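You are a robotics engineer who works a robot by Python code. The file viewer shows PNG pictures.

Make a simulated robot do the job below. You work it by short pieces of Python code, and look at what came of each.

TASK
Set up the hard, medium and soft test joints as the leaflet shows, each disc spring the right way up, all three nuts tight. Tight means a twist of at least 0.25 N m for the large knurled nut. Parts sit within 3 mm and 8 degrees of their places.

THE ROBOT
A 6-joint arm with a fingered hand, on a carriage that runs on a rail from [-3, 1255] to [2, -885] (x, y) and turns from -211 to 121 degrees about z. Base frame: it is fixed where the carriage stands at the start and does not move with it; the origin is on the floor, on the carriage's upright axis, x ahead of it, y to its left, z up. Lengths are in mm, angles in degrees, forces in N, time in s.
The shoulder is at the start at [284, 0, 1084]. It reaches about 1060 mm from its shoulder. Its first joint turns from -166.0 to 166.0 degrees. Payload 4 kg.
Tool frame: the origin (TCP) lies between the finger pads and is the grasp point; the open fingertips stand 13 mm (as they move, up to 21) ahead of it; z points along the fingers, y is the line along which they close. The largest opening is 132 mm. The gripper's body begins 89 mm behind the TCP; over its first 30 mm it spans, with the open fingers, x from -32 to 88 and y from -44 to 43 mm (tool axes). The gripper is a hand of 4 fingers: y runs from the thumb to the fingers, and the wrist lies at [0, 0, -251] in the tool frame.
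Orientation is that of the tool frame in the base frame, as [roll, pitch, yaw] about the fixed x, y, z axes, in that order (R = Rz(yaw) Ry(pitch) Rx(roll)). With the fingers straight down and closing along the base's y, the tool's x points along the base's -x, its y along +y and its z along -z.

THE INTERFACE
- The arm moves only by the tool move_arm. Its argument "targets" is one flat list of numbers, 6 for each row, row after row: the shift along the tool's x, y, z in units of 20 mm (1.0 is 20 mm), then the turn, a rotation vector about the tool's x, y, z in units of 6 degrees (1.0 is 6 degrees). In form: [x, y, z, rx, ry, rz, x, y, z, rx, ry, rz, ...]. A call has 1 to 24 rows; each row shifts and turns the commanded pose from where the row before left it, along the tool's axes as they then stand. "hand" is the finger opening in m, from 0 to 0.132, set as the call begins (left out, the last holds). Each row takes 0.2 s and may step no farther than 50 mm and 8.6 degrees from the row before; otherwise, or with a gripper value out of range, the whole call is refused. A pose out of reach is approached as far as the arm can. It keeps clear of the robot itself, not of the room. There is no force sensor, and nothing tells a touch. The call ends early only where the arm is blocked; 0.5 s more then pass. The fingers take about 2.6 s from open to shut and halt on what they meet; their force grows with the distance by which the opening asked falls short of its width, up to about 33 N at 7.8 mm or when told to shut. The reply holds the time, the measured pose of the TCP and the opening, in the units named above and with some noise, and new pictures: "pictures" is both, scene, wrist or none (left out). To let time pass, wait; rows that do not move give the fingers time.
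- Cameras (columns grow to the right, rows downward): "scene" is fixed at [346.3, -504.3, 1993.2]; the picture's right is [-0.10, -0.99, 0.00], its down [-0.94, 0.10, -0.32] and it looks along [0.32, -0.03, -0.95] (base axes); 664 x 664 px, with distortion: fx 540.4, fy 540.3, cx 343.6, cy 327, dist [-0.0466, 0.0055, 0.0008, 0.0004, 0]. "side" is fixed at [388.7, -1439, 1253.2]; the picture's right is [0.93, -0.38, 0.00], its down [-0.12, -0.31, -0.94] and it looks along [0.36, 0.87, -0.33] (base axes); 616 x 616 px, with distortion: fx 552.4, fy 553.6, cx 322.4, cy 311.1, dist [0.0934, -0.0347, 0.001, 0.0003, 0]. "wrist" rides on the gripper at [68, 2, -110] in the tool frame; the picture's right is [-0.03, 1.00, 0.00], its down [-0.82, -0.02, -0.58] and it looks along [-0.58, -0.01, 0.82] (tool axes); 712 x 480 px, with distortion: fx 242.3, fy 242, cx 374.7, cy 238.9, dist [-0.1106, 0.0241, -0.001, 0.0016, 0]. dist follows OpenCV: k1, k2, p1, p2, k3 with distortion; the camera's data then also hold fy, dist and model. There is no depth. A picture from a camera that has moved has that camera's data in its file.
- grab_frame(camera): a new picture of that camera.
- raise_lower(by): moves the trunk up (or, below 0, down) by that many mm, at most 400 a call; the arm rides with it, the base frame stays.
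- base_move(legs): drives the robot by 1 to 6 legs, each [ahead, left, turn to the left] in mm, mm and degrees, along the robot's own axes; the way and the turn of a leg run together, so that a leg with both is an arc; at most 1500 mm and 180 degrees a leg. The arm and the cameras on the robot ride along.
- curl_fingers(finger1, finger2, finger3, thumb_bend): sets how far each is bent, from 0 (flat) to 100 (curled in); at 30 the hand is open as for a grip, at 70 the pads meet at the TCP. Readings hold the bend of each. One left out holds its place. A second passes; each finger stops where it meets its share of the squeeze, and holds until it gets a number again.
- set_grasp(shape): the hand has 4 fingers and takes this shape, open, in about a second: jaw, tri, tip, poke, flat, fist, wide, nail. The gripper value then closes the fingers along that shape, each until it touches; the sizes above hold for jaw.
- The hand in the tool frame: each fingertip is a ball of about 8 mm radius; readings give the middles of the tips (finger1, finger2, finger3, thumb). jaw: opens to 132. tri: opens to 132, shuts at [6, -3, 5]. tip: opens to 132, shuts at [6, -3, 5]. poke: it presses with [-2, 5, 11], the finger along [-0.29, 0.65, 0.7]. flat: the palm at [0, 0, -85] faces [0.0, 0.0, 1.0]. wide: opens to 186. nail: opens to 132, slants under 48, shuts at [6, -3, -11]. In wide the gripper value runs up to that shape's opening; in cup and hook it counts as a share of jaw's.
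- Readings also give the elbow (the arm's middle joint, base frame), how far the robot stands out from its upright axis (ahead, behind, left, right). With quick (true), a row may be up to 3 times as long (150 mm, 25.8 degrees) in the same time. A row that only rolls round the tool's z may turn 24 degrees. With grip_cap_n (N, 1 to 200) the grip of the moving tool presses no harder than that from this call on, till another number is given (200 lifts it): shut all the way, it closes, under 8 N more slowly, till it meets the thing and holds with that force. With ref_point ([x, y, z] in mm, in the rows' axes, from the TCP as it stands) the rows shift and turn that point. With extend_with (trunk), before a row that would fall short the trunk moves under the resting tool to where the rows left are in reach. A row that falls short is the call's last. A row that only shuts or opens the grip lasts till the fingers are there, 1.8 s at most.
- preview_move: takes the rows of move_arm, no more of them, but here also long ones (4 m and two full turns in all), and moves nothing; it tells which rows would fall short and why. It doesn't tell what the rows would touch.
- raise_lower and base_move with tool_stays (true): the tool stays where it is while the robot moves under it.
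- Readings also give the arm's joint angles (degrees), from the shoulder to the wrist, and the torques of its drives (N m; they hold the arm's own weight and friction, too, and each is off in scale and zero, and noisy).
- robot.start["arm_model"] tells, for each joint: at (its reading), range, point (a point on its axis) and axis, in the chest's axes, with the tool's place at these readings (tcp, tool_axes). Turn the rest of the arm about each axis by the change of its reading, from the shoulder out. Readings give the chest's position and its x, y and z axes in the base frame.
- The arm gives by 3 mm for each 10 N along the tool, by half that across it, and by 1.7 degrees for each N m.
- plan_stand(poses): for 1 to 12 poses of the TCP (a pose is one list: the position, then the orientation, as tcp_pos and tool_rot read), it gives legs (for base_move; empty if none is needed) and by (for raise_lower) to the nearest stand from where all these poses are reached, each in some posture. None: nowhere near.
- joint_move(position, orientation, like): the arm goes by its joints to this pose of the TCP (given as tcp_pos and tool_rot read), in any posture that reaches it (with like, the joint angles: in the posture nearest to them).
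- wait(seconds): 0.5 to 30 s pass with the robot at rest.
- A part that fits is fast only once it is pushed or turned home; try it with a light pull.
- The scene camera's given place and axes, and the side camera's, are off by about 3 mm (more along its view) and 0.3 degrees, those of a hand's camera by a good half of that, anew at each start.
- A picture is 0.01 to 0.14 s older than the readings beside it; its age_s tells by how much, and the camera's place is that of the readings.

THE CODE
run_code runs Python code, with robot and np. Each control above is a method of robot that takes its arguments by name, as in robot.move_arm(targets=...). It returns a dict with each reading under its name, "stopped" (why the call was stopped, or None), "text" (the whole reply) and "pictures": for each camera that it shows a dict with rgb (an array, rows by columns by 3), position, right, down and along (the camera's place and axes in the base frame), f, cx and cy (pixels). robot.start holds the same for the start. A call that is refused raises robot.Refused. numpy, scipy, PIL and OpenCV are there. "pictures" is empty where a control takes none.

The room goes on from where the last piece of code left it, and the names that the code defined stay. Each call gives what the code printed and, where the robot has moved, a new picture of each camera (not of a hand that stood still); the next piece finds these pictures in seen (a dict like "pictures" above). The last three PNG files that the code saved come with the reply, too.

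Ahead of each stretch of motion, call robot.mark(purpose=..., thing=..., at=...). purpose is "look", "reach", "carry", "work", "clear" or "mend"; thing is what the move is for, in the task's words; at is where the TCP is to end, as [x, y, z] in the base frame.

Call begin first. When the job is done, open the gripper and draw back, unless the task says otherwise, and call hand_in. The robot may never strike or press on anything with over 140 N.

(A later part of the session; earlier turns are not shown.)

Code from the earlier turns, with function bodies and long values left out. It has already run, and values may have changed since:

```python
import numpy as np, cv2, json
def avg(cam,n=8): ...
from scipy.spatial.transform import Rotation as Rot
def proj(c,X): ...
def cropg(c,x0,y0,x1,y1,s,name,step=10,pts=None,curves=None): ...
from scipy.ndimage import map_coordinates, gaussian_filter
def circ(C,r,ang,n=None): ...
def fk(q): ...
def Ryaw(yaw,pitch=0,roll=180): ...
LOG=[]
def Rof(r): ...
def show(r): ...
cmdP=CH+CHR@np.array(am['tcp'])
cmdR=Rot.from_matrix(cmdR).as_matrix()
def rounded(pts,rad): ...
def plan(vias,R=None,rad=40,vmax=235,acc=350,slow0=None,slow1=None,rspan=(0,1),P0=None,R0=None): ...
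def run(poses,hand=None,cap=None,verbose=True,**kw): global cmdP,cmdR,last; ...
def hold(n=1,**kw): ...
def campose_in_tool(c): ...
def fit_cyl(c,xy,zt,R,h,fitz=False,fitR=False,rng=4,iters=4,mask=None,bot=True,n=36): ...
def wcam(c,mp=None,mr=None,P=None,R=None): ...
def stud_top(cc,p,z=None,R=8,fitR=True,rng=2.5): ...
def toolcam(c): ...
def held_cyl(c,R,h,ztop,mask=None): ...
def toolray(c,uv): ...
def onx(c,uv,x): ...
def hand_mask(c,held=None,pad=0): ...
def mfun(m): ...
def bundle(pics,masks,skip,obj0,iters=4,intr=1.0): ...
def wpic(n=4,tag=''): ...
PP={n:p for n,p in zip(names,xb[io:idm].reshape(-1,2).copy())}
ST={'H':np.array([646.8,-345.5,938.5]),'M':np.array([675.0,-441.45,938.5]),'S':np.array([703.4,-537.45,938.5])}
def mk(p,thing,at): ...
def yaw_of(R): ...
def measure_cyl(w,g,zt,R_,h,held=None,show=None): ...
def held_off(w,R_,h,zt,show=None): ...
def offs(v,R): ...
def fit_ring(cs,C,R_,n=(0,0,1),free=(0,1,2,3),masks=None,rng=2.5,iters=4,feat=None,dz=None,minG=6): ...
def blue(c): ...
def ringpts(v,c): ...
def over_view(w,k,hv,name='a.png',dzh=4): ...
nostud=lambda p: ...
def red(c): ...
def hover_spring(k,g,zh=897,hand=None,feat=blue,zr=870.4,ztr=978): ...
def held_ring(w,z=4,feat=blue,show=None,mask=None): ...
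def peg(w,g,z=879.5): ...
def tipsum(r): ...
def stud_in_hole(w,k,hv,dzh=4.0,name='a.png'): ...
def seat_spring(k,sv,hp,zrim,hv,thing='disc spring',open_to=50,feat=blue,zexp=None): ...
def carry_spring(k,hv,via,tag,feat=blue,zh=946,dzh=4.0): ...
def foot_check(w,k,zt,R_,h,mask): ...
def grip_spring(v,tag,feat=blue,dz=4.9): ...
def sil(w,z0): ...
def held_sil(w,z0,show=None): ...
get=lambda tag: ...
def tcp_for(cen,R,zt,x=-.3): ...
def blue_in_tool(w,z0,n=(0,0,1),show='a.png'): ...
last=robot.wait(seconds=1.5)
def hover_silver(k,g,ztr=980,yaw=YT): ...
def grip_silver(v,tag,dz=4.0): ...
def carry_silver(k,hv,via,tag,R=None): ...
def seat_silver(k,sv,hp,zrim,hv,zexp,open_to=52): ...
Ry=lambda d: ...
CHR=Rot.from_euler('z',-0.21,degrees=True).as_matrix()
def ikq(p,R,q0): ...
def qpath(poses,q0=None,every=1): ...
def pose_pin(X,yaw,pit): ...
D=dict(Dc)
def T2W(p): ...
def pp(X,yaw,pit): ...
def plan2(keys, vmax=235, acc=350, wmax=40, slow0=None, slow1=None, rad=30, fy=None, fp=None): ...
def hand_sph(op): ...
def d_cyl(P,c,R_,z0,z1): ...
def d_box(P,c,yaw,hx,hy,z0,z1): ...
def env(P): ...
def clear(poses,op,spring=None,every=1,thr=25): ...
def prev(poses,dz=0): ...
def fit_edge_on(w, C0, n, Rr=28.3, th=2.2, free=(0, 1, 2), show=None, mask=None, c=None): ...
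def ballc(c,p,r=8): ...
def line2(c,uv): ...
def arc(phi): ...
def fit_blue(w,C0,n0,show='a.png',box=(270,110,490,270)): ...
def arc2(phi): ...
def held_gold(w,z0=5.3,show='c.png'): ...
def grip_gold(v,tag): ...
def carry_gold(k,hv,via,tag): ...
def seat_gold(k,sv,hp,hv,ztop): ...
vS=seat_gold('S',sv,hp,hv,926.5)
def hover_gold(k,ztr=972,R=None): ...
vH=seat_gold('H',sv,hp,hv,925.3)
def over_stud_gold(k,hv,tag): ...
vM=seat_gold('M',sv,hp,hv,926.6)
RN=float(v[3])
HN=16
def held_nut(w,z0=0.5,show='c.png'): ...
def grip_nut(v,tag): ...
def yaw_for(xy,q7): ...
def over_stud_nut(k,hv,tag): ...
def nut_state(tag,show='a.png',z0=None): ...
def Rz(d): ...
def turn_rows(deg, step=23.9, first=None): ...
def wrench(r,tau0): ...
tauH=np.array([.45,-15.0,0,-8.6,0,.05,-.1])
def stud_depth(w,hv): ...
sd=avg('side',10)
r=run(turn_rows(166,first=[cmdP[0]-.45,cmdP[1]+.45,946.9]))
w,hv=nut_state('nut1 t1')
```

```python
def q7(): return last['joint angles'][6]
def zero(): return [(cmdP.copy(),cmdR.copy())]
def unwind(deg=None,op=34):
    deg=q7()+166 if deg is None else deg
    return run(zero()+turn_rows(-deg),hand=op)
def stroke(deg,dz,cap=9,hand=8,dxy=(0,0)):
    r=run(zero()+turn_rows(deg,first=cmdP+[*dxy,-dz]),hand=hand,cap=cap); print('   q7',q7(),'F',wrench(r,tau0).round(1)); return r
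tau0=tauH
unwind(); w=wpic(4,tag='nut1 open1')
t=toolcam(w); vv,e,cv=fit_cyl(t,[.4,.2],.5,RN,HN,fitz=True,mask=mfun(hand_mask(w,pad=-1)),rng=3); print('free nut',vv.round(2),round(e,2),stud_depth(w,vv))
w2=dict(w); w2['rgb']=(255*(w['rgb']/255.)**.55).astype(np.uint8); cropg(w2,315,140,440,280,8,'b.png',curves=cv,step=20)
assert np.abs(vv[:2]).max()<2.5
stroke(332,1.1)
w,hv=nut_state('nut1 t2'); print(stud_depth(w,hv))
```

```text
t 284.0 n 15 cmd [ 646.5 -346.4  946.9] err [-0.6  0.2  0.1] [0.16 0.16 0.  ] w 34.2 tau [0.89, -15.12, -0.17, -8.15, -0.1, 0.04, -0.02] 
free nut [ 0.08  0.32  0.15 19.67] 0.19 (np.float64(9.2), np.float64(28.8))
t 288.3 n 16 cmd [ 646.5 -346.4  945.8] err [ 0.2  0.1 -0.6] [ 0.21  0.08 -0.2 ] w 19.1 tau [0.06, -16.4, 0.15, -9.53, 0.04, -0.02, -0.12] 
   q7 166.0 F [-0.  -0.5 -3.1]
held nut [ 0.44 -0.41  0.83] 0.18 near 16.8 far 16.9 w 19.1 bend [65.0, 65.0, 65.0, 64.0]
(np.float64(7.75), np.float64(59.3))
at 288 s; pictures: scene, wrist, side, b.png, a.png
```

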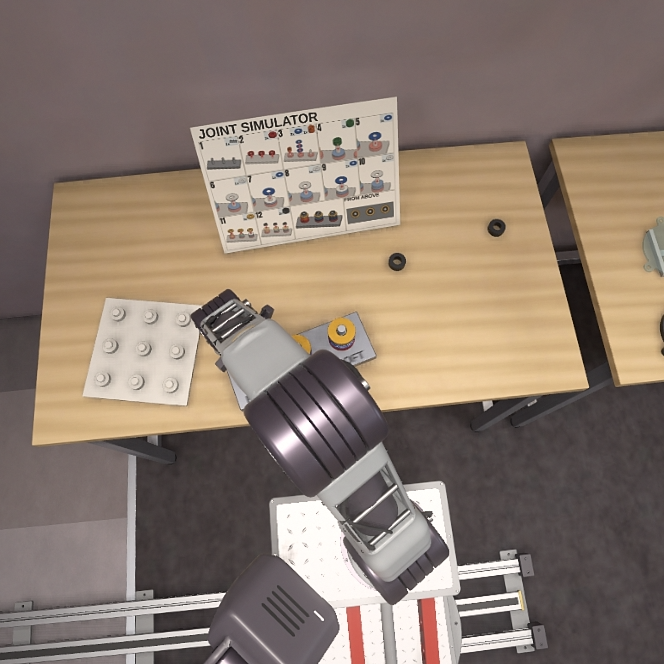

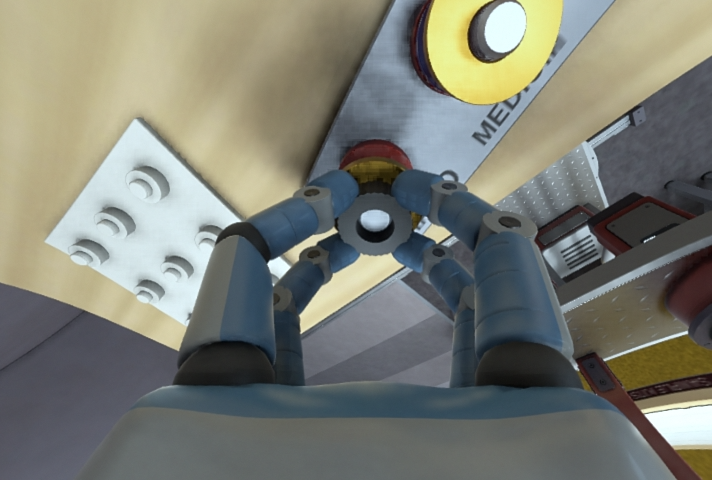

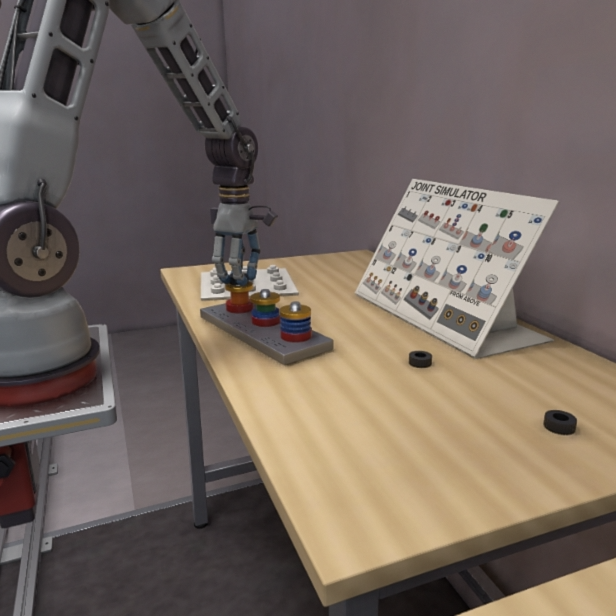

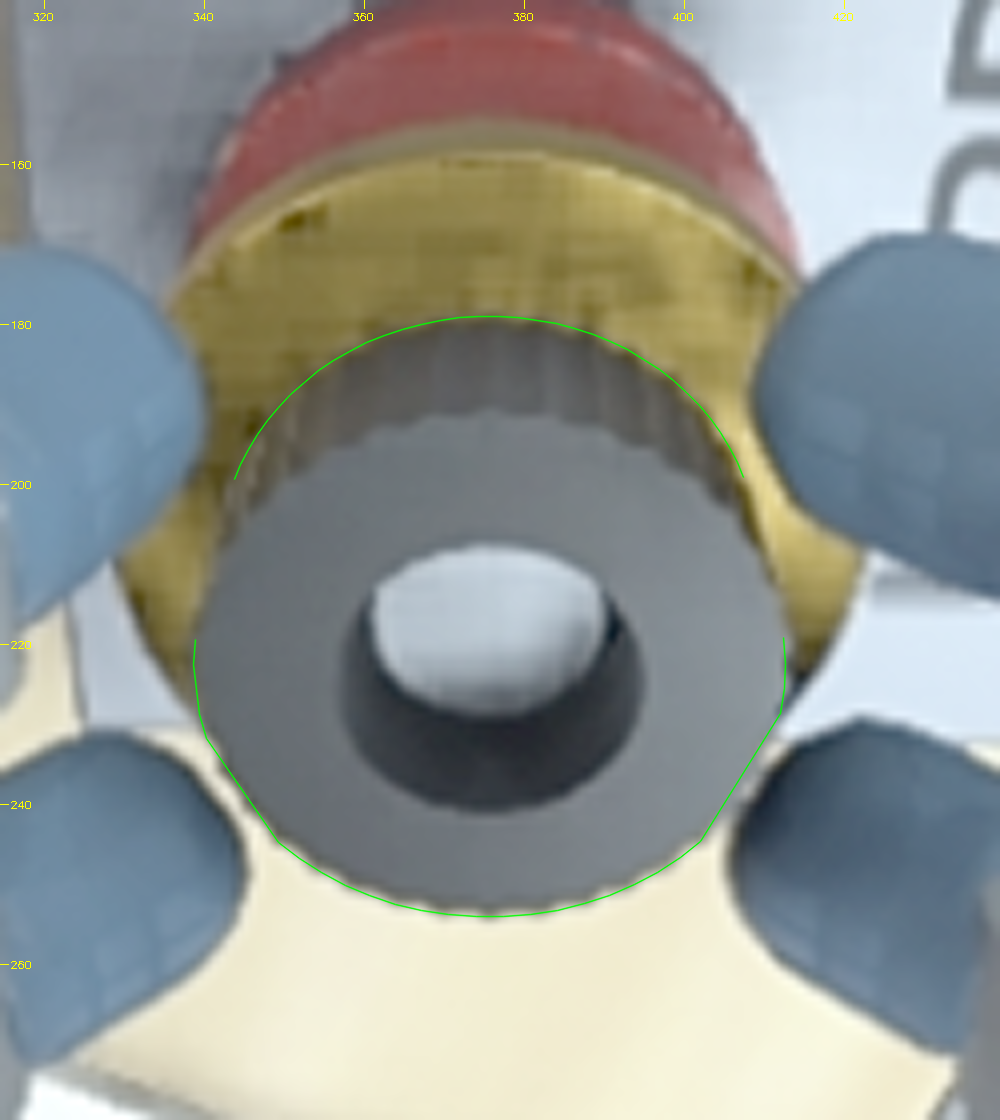

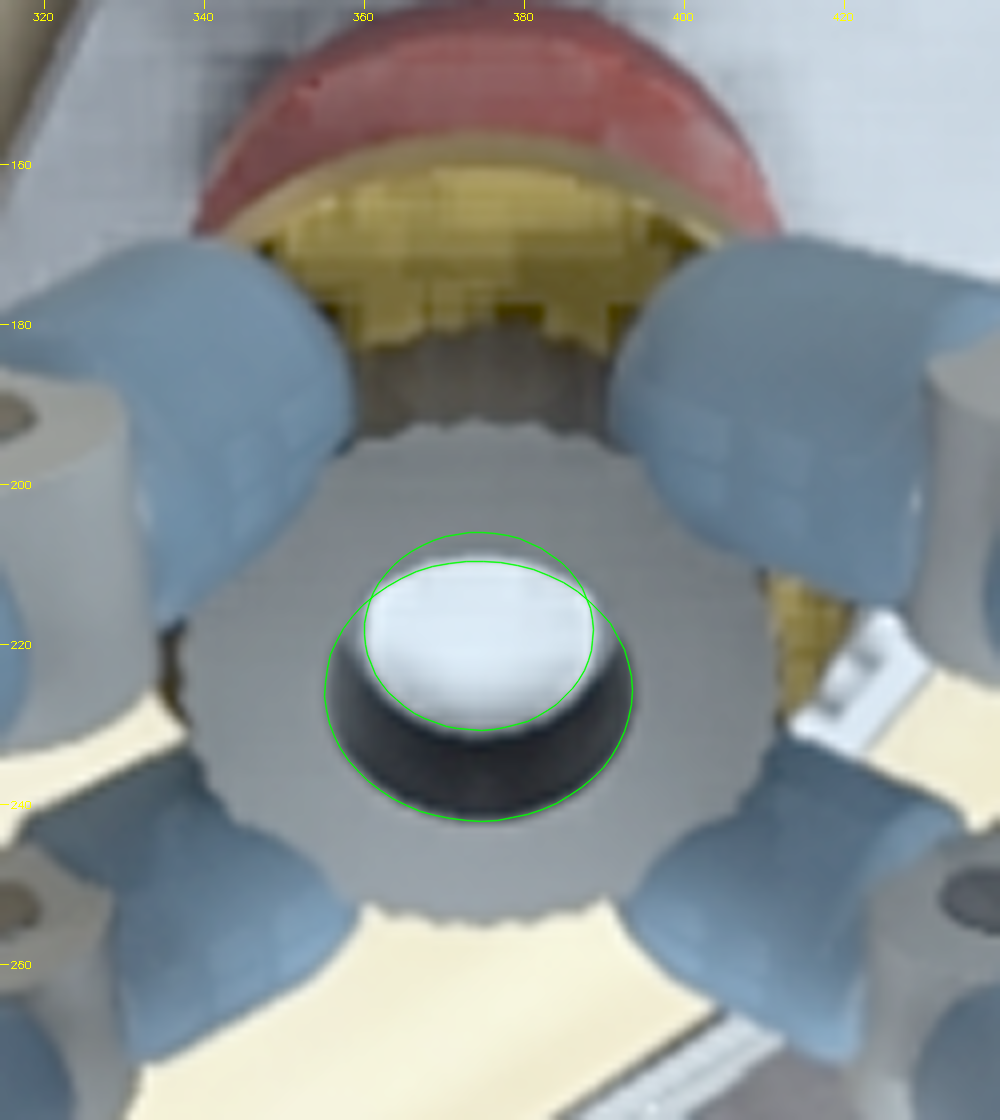

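```python
unwind(); stroke(332,1.4)
w,hv=nut_state('nut1 t3'); print(stud_depth(w,hv))
for k,vg in(('H',vH),('M',vM),('S',vS)):
    ww=get('gold on '+k); c_=wcam(ww)
    vs,e,n_,O=fit_ring([c_],[*vg[:2],938.5],8,free=(0,1,2),rng=2.5); vs2,e,n_,O=fit_ring([c_],[*vg[:2],938.5],8,free=(2,3),rng=2.5)
    print(k,vg[:3].round(2),vs[:4].round(2),vs2[:4].round(2))
```

```text
t 292.6 n 15 cmd [ 646.5 -346.4  945.8] err [-0.4 -1.   0.9] [ 0.03 -0.09  0.1 ] w 34.9 tau [-0.05, -14.5, -0.28, -8.51, -0.11, 0.01, -0.05] 
t 296.8 n 16 cmd [ 646.5 -346.4  944.4] err [-1.5  0.7  0.7] [ 0.21 -0.06 -0.2 ] w 19.9 tau [0.41, -15.43, -0.08, -9.68, -0.27, 0.07, -0.08] 
   q7 165.8 F [-0.7  1.1 -2.1]
held nut [ 0.41 -0.07  0.53] 0.2 near 15.6 far 16.5 w 19.9 bend [65.0, 65.0, 65.0, 64.0]
(np.float64(6.45), np.float64(83.2))
H [ 647.2  -346.28  927.65] [ 646.96 -346.19  939.24    8.  ] [ 647.2  -346.28  939.26    8.  ]
M [ 674.53 -442.06  926.69] [ 674.79 -441.95  939.02    8.  ] [ 674.53 -442.06  938.82    8.03]
S [ 702.78 -538.32  926.51] [ 702.98 -538.46  939.38    8.  ] [ 702.78 -538.32  939.56    7.99]
at 297 s; pictures: scene, wrist, side, a.png
```

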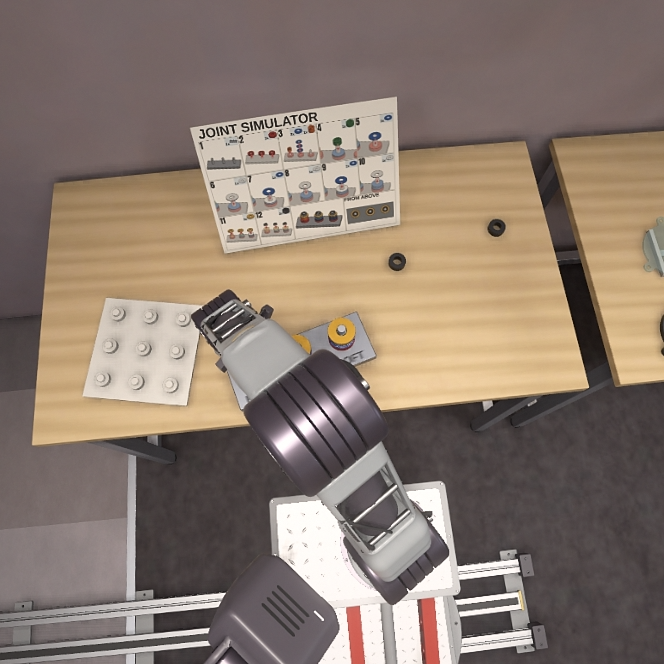

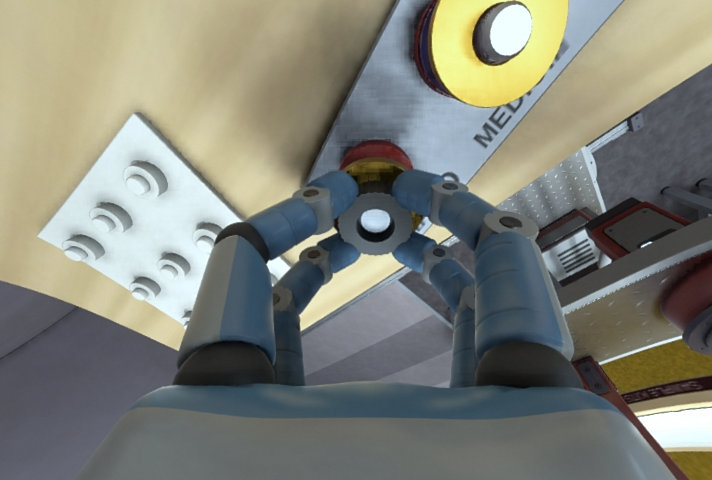

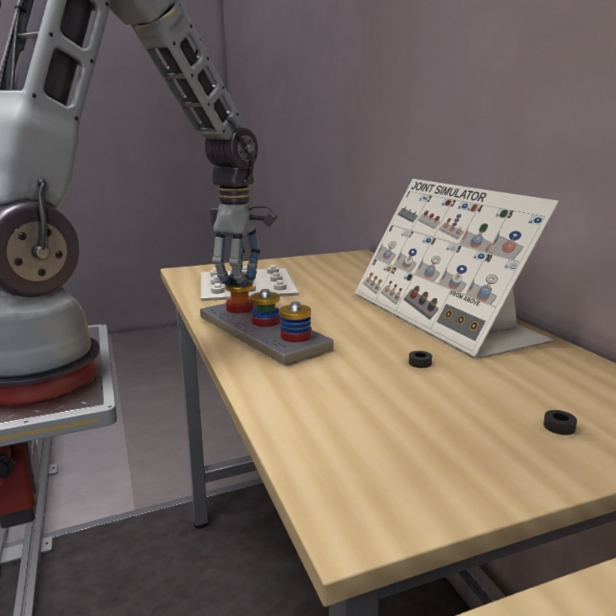

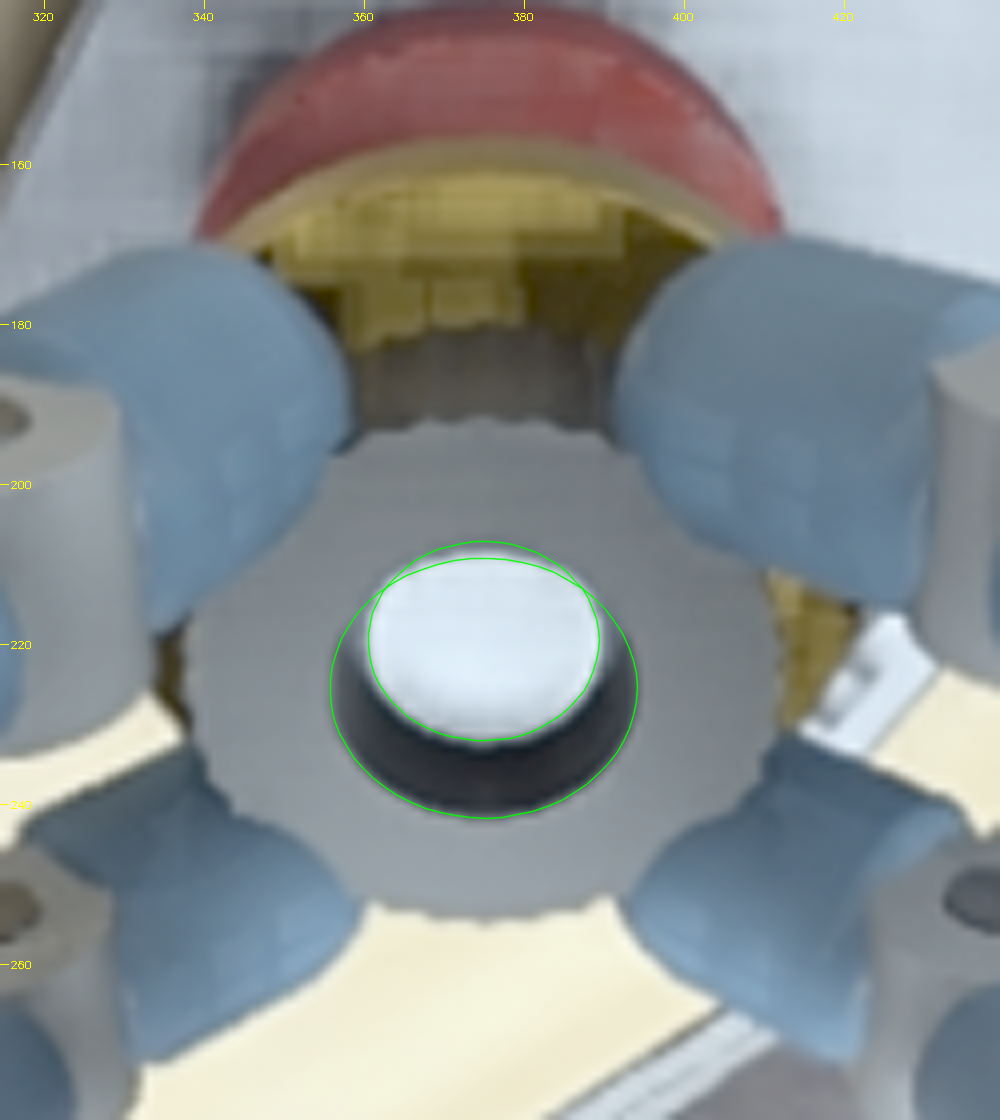

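```python
def tq(r): return r['joint torques'][6]+0.09
def lag(r): return -np.degrees(Rot.from_matrix(Rof(r)@cmdR.T).as_rotvec())[2]
def more(deg,verbose=False):
    r=run(turn_rows(deg),verbose=verbose); print('   q7',q7(),'torque %.2f'%tq(r),'lag %.2f'%-lag(r),'w',r['gripper_width'],'F',wrench(r,tau0).round(1)); return r
unwind(); r=stroke(175,1.3)
while abs(tq(r))<.16 and q7()<160: r=more(min(53,166-q7()))
w,hv=nut_state('nut1 t4'); print(stud_depth(w,hv))
```

```text
t 301.1 n 15 cmd [ 646.5 -346.4  944.4] err [ 0.4 -0.9  0.5] [-0.09 -0.03  0.1 ] w 34.7 tau [0.04, -14.77, -0.07, -9.06, -0.09, 0.11, -0.01] 
t 303.9 n 9 cmd [ 646.5 -346.4  943.1] err [-0.6 -0.1  0.7] [ 0.06  0.36 -0.3 ] w 19.4 tau [1.95, -14.88, -0.06, -9.75, -0.22, -0.36, -0.04] 
   q7 9.1 F [-2.4  0.7  0.2]
   q7 62.1 torque 0.05 lag -0.10 w 19.3 F [-0.4  3.   0. ]
   q7 115.3 torque 0.03 lag -0.40 w 18.2 F [ 0.   0.3 -0.1]
   q7 166.1 torque 0.00 lag -0.20 w 18.1 F [ 0.3  0.1 -2. ]
held nut [0.74 0.01 0.09] 0.23 near 16.2 far 17.5 w 18.1 bend [65.0, 65.0, 65.0, 65.0]
(np.float64(4.85), np.float64(109.7))
at 307 s; pictures: scene, wrist, side, a.png
```

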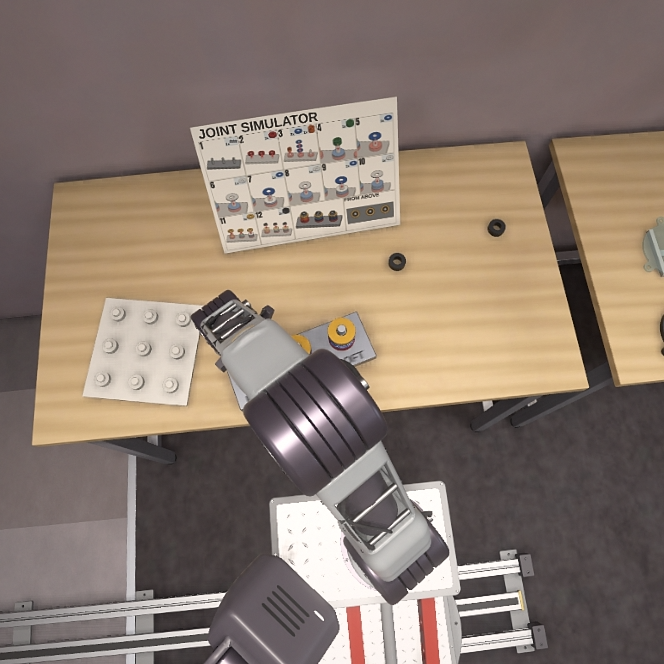

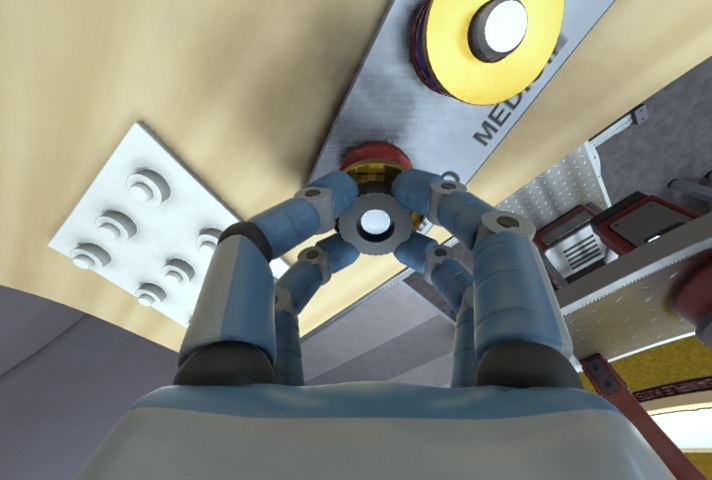

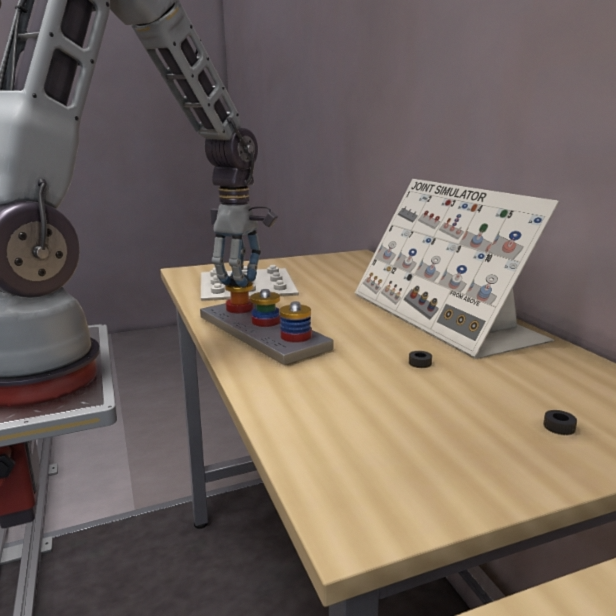

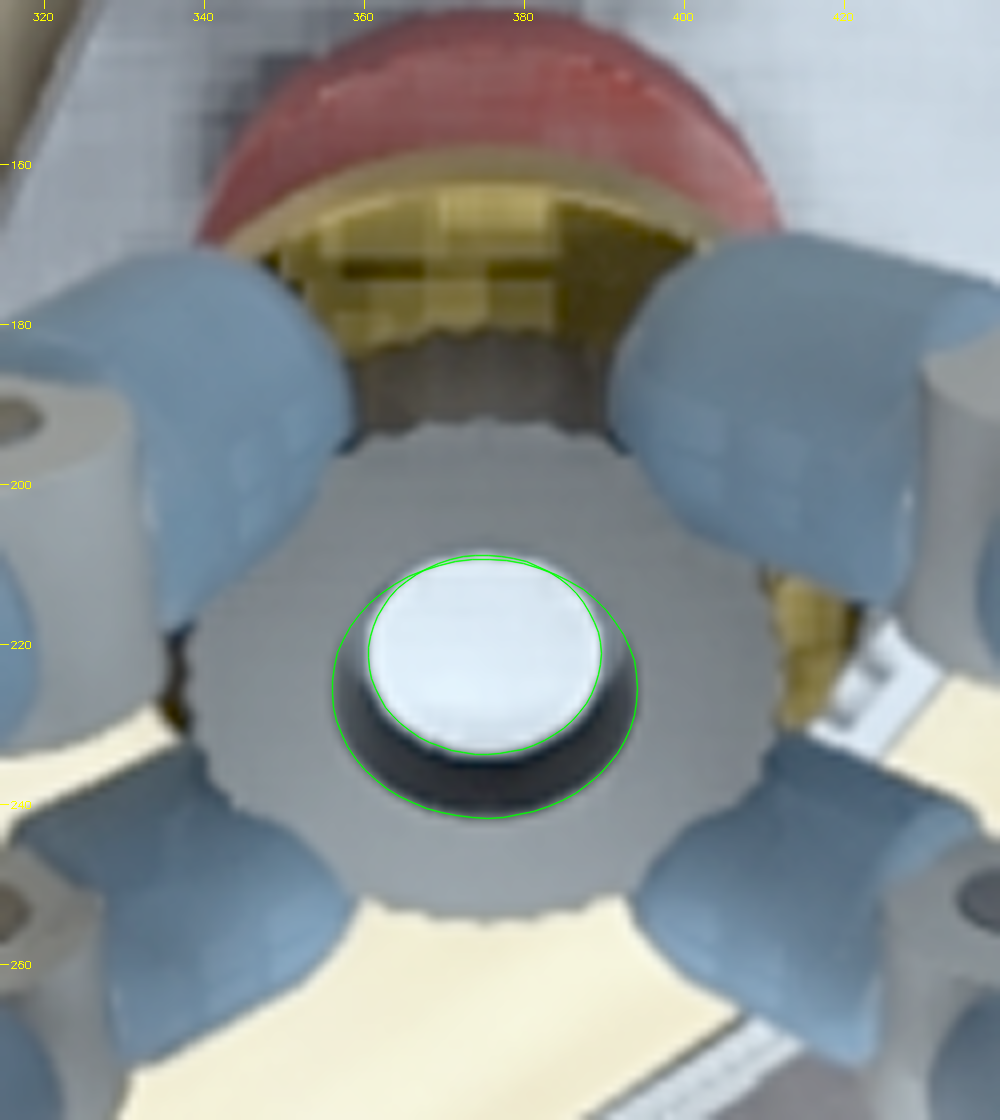

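```python
unwind(); r=stroke(55,0.4,cap=14,hand=5); print(tq(r))
while abs(tq(r))<.17 and q7()<150: r=more(23.9)
w,hv=nut_state('nut1 t5'); print(stud_depth(w,hv),r['fingertips'])
```

```text
t 311.6 n 15 cmd [ 646.5 -346.4  943.1] err [-0.4 -0.4  0.4] [0.19 0.07 0.2 ] w 34.0 tau [0.61, -14.44, 0.03, -8.84, 0.08, 0.14, -0.07] 
t 313.5 n 4 cmd [ 646.5 -346.4  942.7] err [-0.8 -1.7  0.2] [-0.02  0.14 -0.3 ] w 17.8 tau [1.37, -16.17, 0.13, -10.85, -0.28, -0.47, -0.06] 
   q7 -110.9 F [-2.8  0.4 -2.8]
0.03
   q7 -87.3 torque 0.04 lag -0.10 w 17.8 F [-2.7  1.3 -3.2]
   q7 -62.9 torque 0.01 lag -0.50 w 17.8 F [-3.3  1.5 -2.5]
   q7 -39.6 torque 0.02 lag -0.20 w 17.8 F [-2.6  1.2 -3.1]
   q7 -15.5 torque 0.10 lag -0.20 w 17.8 F [-2.3  1.5 -3.8]
   q7 7.9 torque 0.22 lag 0.00 w 17.8 F [-2.4  3.3 -2.4]
held nut [0.73 0.25 0.9 ] 0.24 near 14.2 far 16.8 w 17.8 bend [66.0, 65.0, 65.0, 65.0]
(np.float64(4.5), np.float64(57.3)) [[18.4, 15.1, 5.7], [-17.8, 16.7, 3.4], [-18.3, -16.1, 5.5], [19.0, -15.1, 4.5]]
at 317 s; pictures: scene, wrist, side, a.png
```

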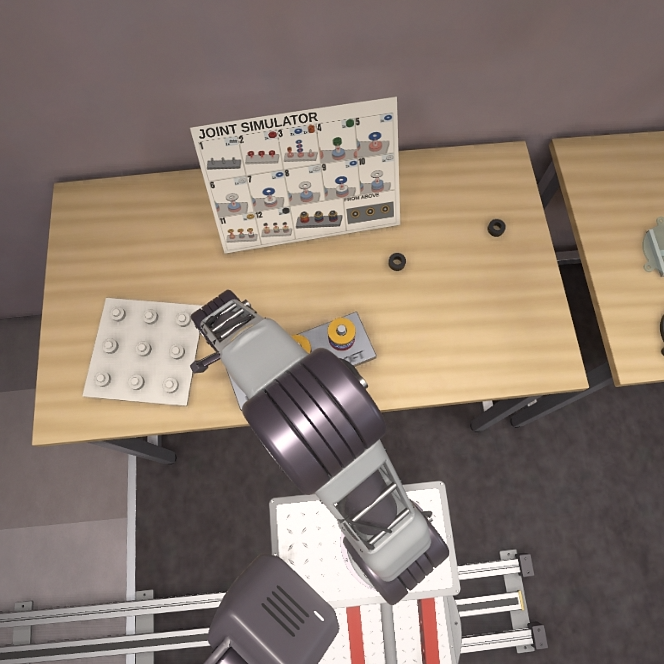

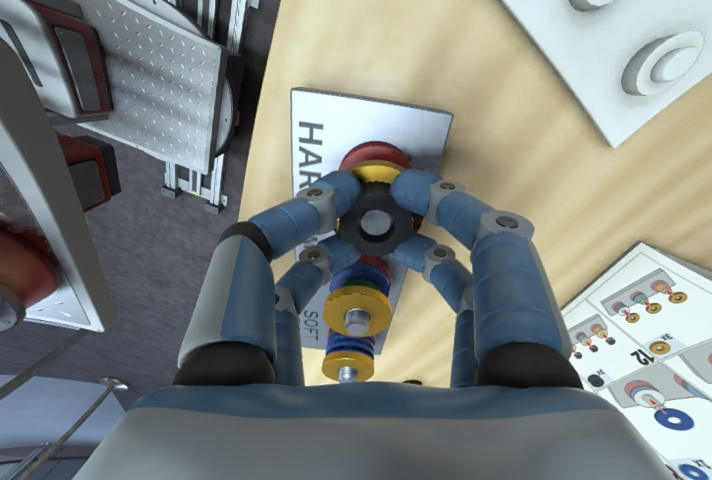

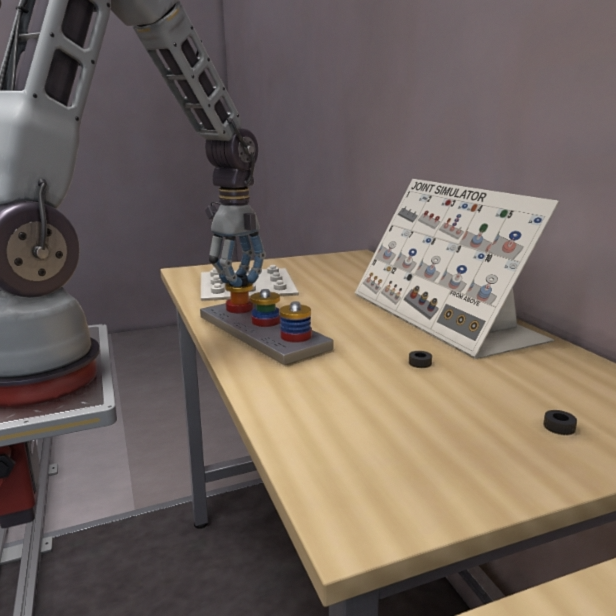

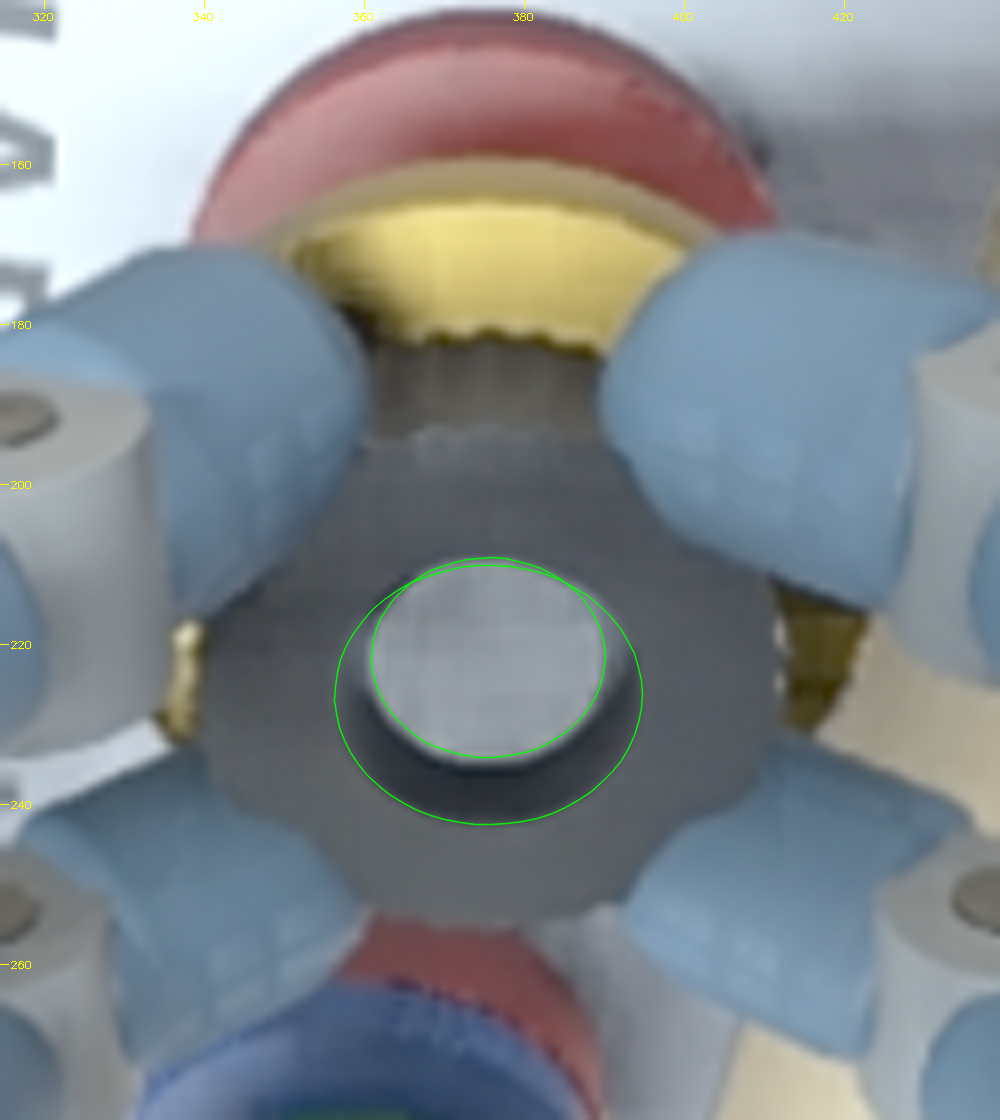

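```python
ref_side=avg('side',6)
def base_shift():
    s=avg('side',4); A=cv2.cvtColor(ref_side['rgb'],cv2.COLOR_RGB2GRAY).astype(np.float32)[335:372,250:340]; B=cv2.cvtColor(s['rgb'],cv2.COLOR_RGB2GRAY).astype(np.float32)[335:372,250:340]
    M=np.eye(2,3,dtype=np.float32); cv2.findTransformECC(A,B,M,cv2.MOTION_TRANSLATION,(3,50,1e-5),None,1); return M[:,2].round(2)
for i in range(3):
    r=more(16); bs=base_shift(); print('      base px',bs,[round(t[2],1) for t in r['fingertips']])
    if tq(r)>.5 or np.abs(bs).max()>1: break
w,hv=nut_state('nut1 t6'); print(stud_depth(w,hv),r['fingertips'])
```

```text
q7 24.1 torque 0.30 lag 0.20 w 17.7 F [-2.5  2.7 -2.8]
      base px [ 0.02 -0.01] [5.7, 3.4, 3.8, 4.5]
   q7 39.3 torque 0.65 lag 0.70 w 17.8 F [-1.4  2.3 -2.9]
      base px [0.03 0.  ] [5.7, 3.4, 3.8, 5.3]
held nut [0.69 0.2  0.59] 0.21 near 15.3 far 16.4 w 17.8 bend [66.0, 65.0, 66.0, 65.0]
(np.float64(4.1), np.float64(108.1)) [[18.4, 15.1, 5.7], [-17.8, 16.7, 3.4], [-18.5, -15.7, 3.8], [19.2, -16.2, 5.3]]
at 318 s; pictures: scene, wrist, side, a.png
```

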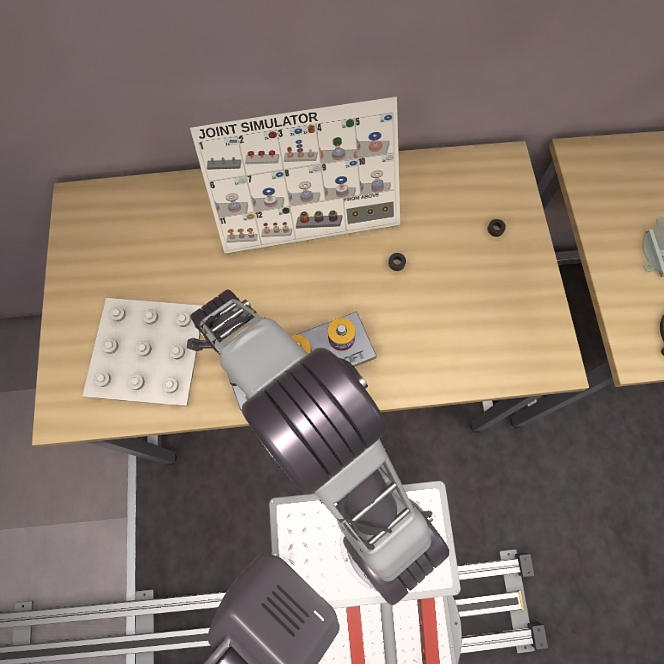

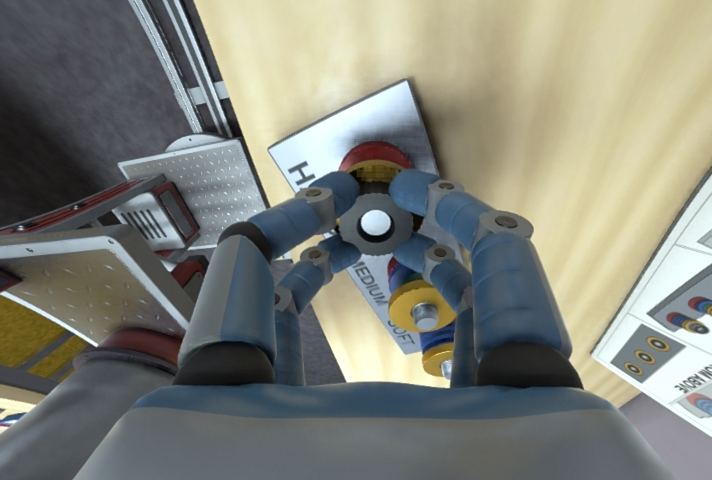

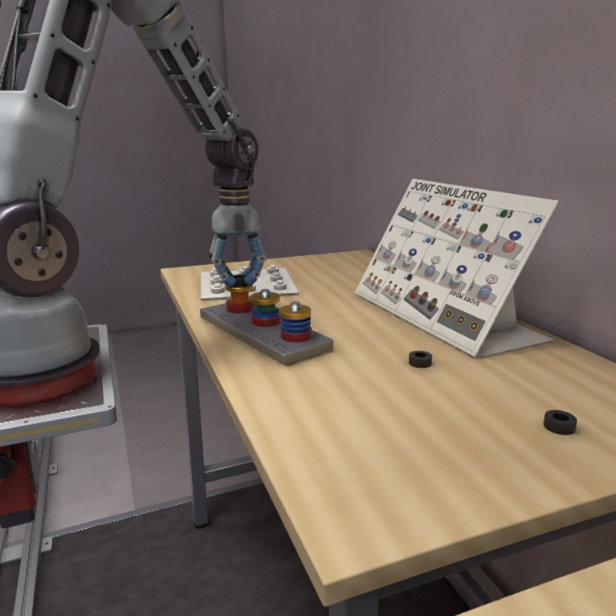

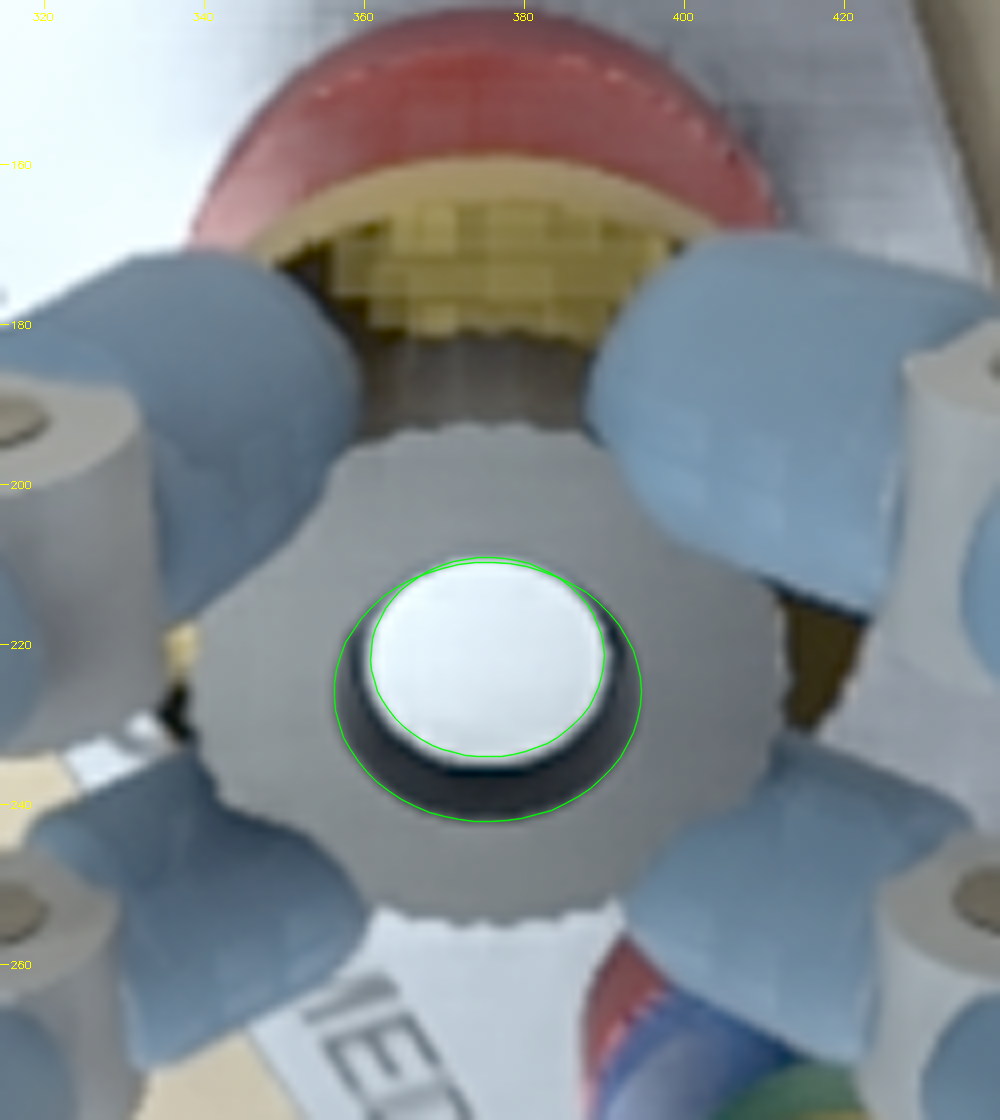

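```python
mk('clear','knurled nut',[*cmdP[:2],975])
r=hold(1,hand=36); print('released torque',tq(r))
w=wpic(4,tag='nut1 done'); w2=dict(w); w2['rgb']=(255*(w['rgb']/255.)**.55).astype(np.uint8); cropg(w2,315,140,440,280,8,'b.png',step=20)
def hover_nut(k,yaw,ztr=982):
    g=PP[k]+[.3,0]; mk('reach','knurled nut',[*g,867.8])
    ps=plan([[*cmdP[:2],ztr],[*g,ztr-14],[*g,894]],Ryaw(yaw),rad=[24,60],rspan=(.06,.92)); clear(ps[2:],36,thr=12); qpath(ps,every=40)
    run(ps); w=wpic(tag=k+' hover'); cw=wcam(w); m=mfun(hand_mask(w))
    v,e,cv=fit_cyl(cw,g,867.3,RN,HN,mask=m,rng=4); v,e,cv=fit_cyl(cw,v[:2],867.3,RN,HN,fitR=True,mask=m,rng=2); print(k,v.round(2),round(e,2),'shift',(v[:2]-g).round(1))
    cropg(w,290,130,470,290,5,'a.png',curves=cv,step=20); return v
v=hover_nut('nut2',178)
```

```text
t 319.3 n 1 cmd [ 646.5 -346.4  942.7] err [-0.5 -1.2 -0.5] [-0.05  0.41 -0.1 ] w 38.0 tau [0.19, -14.55, 0.19, -8.74, 0.0, 0.08, -0.11] 
released torque -0.020000000000000004
0 [ 646. -346.  951.] [-33.  18. 124.   0.  38.  40.] dq 1.0 0.0
17 [ 880. -684.  894.] [ 10.  41.  94.   0.  46. -98.] dq 1.0 0.0
t 323.3 n 18 cmd [ 880.3 -684.1  894. ] err [ 0.9 -2.9  0.9] [-0.09  0.2  -0.2 ] w 37.3 tau [-0.27, -22.62, 0.07, -9.51, -0.02, 0.01, -0.03] 
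nut2 [ 879.03 -684.12  867.3    19.53] 0.16 shift [-1.3 -0. ]
at 323 s; pictures: scene, wrist, side, b.png, a.png
```

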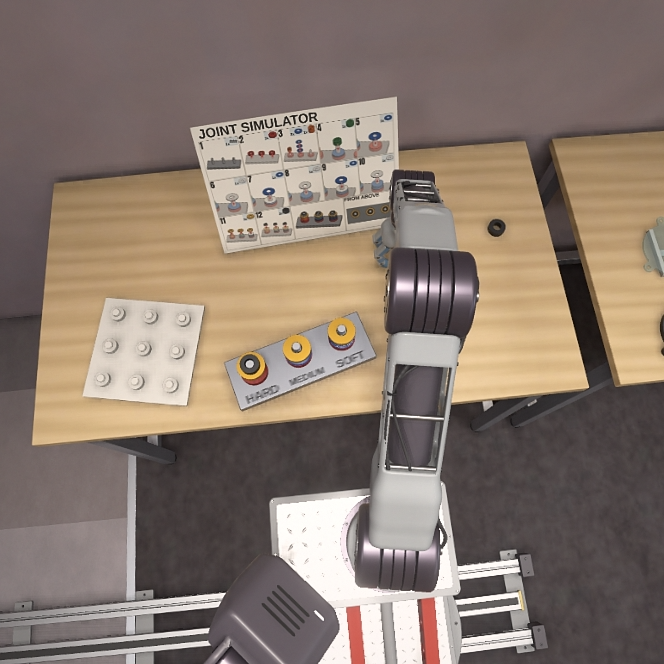

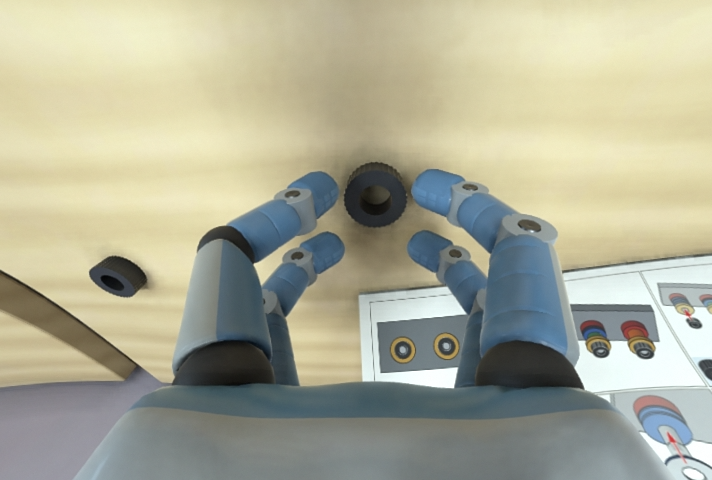

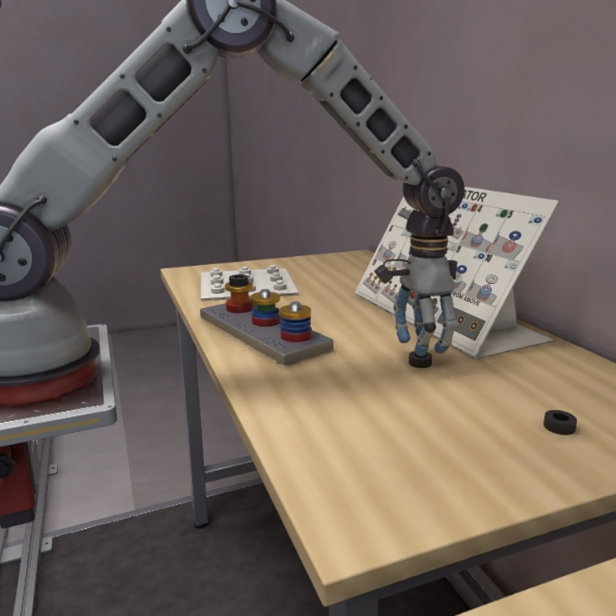

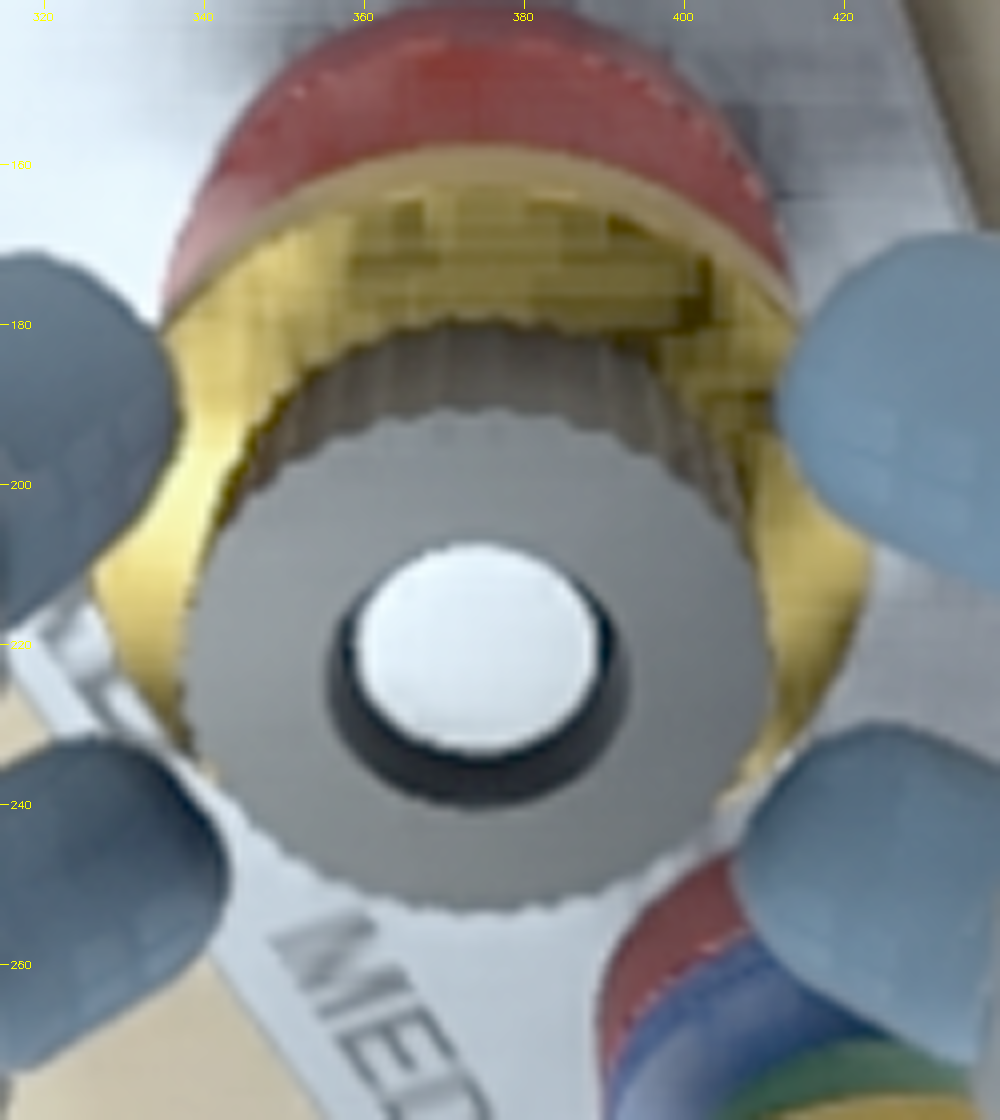

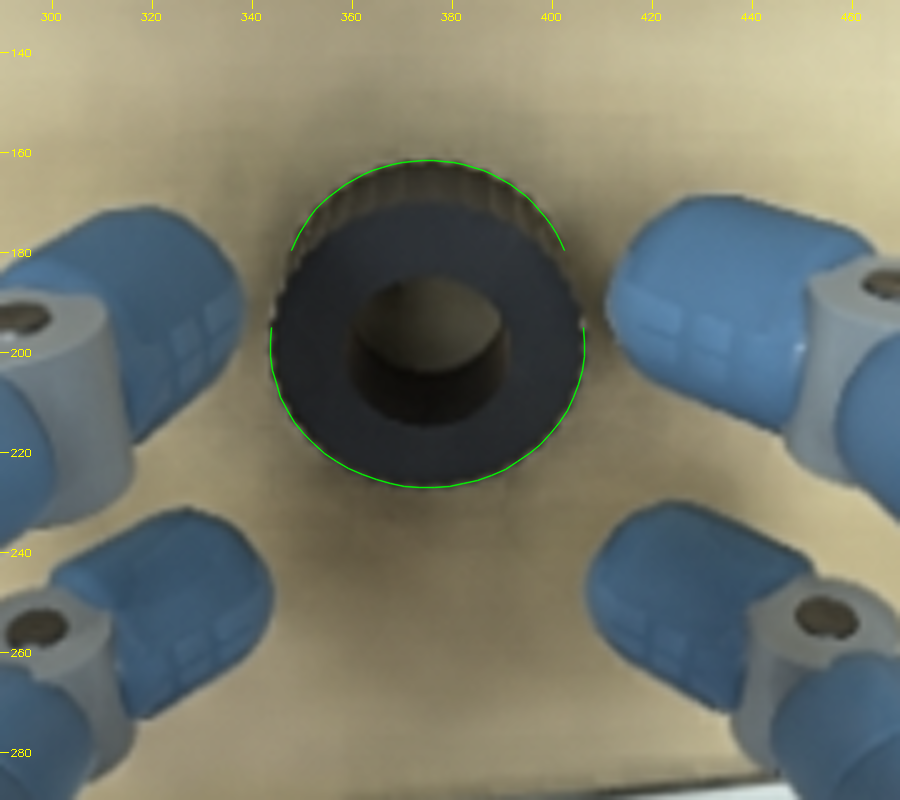

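```python
hv=grip_nut(v,'nut2'); assert 15<last['gripper_width']<22 and np.abs(hv).max()<2.5
SN={'M':np.array([674.5,-442.1]),'S':np.array([702.9,-538.2])}
def carry_nut(k,hv,tag):
    Rn=Ryaw(yaw_for(ST[k],-166)); t2=SN[k]-offs(hv,Rn)[:2]; mk('carry','knurled nut',[*t2,950])
    ps=plan([[*cmdP[:2],940],[*t2,990],[*t2,958]],Rn,rad=[45,26],vmax=200,acc=260,slow0=(7,28),rspan=(.06,.93)); clear(ps[1:],18,thr=10); q=qpath(ps,every=40)
    assert q[-1]>-169
    r=run(ps); print(r['joint angles']); assert r['gripper_width']>14
    return over_stud_nut(k,hv,tag)
hv,sv,hp=carry_nut('M',hv,'nut2'); tauM=np.array(last['joint torques'])
```

```text
t 324.3 n 3 cmd [ 878.5 -684.2  867.8] err [-2.  -2.2  1.2] [-0.09  0.2  -0.2 ] w 37.3 tau [0.69, -23.4, -0.05, -9.64, -0.07, 0.05, -0.17] 
t 325.4 n 1 cmd [ 878.5 -684.2  867.8] err [-2.  -2.2  1.2] [-0.1  0.1 -0.2] w 25.2 tau [0.3, -23.68, 0.0, -10.1, -0.02, 0.11, -0.07] 
held nut [ 0.92 -0.17 -0.53] 0.14 near 18.2 far 20.7 w 25.2 bend [65.0, 64.0, 64.0, 63.0]
Traceback (most recent call last):
  File "code134", line 1, in <module>
    hv=grip_nut(v,'nut2'); assert 15<last['gripper_width']<22 and np.abs(hv).max()<2.5
                                  ^^^^^^^^^^^^^^^^^^^^^^^^^^^^^^^^^^^^^^^^^^^^^^^^^^^^
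AssertionError
at 325 s; pictures: scene, wrist, side, c.png
```

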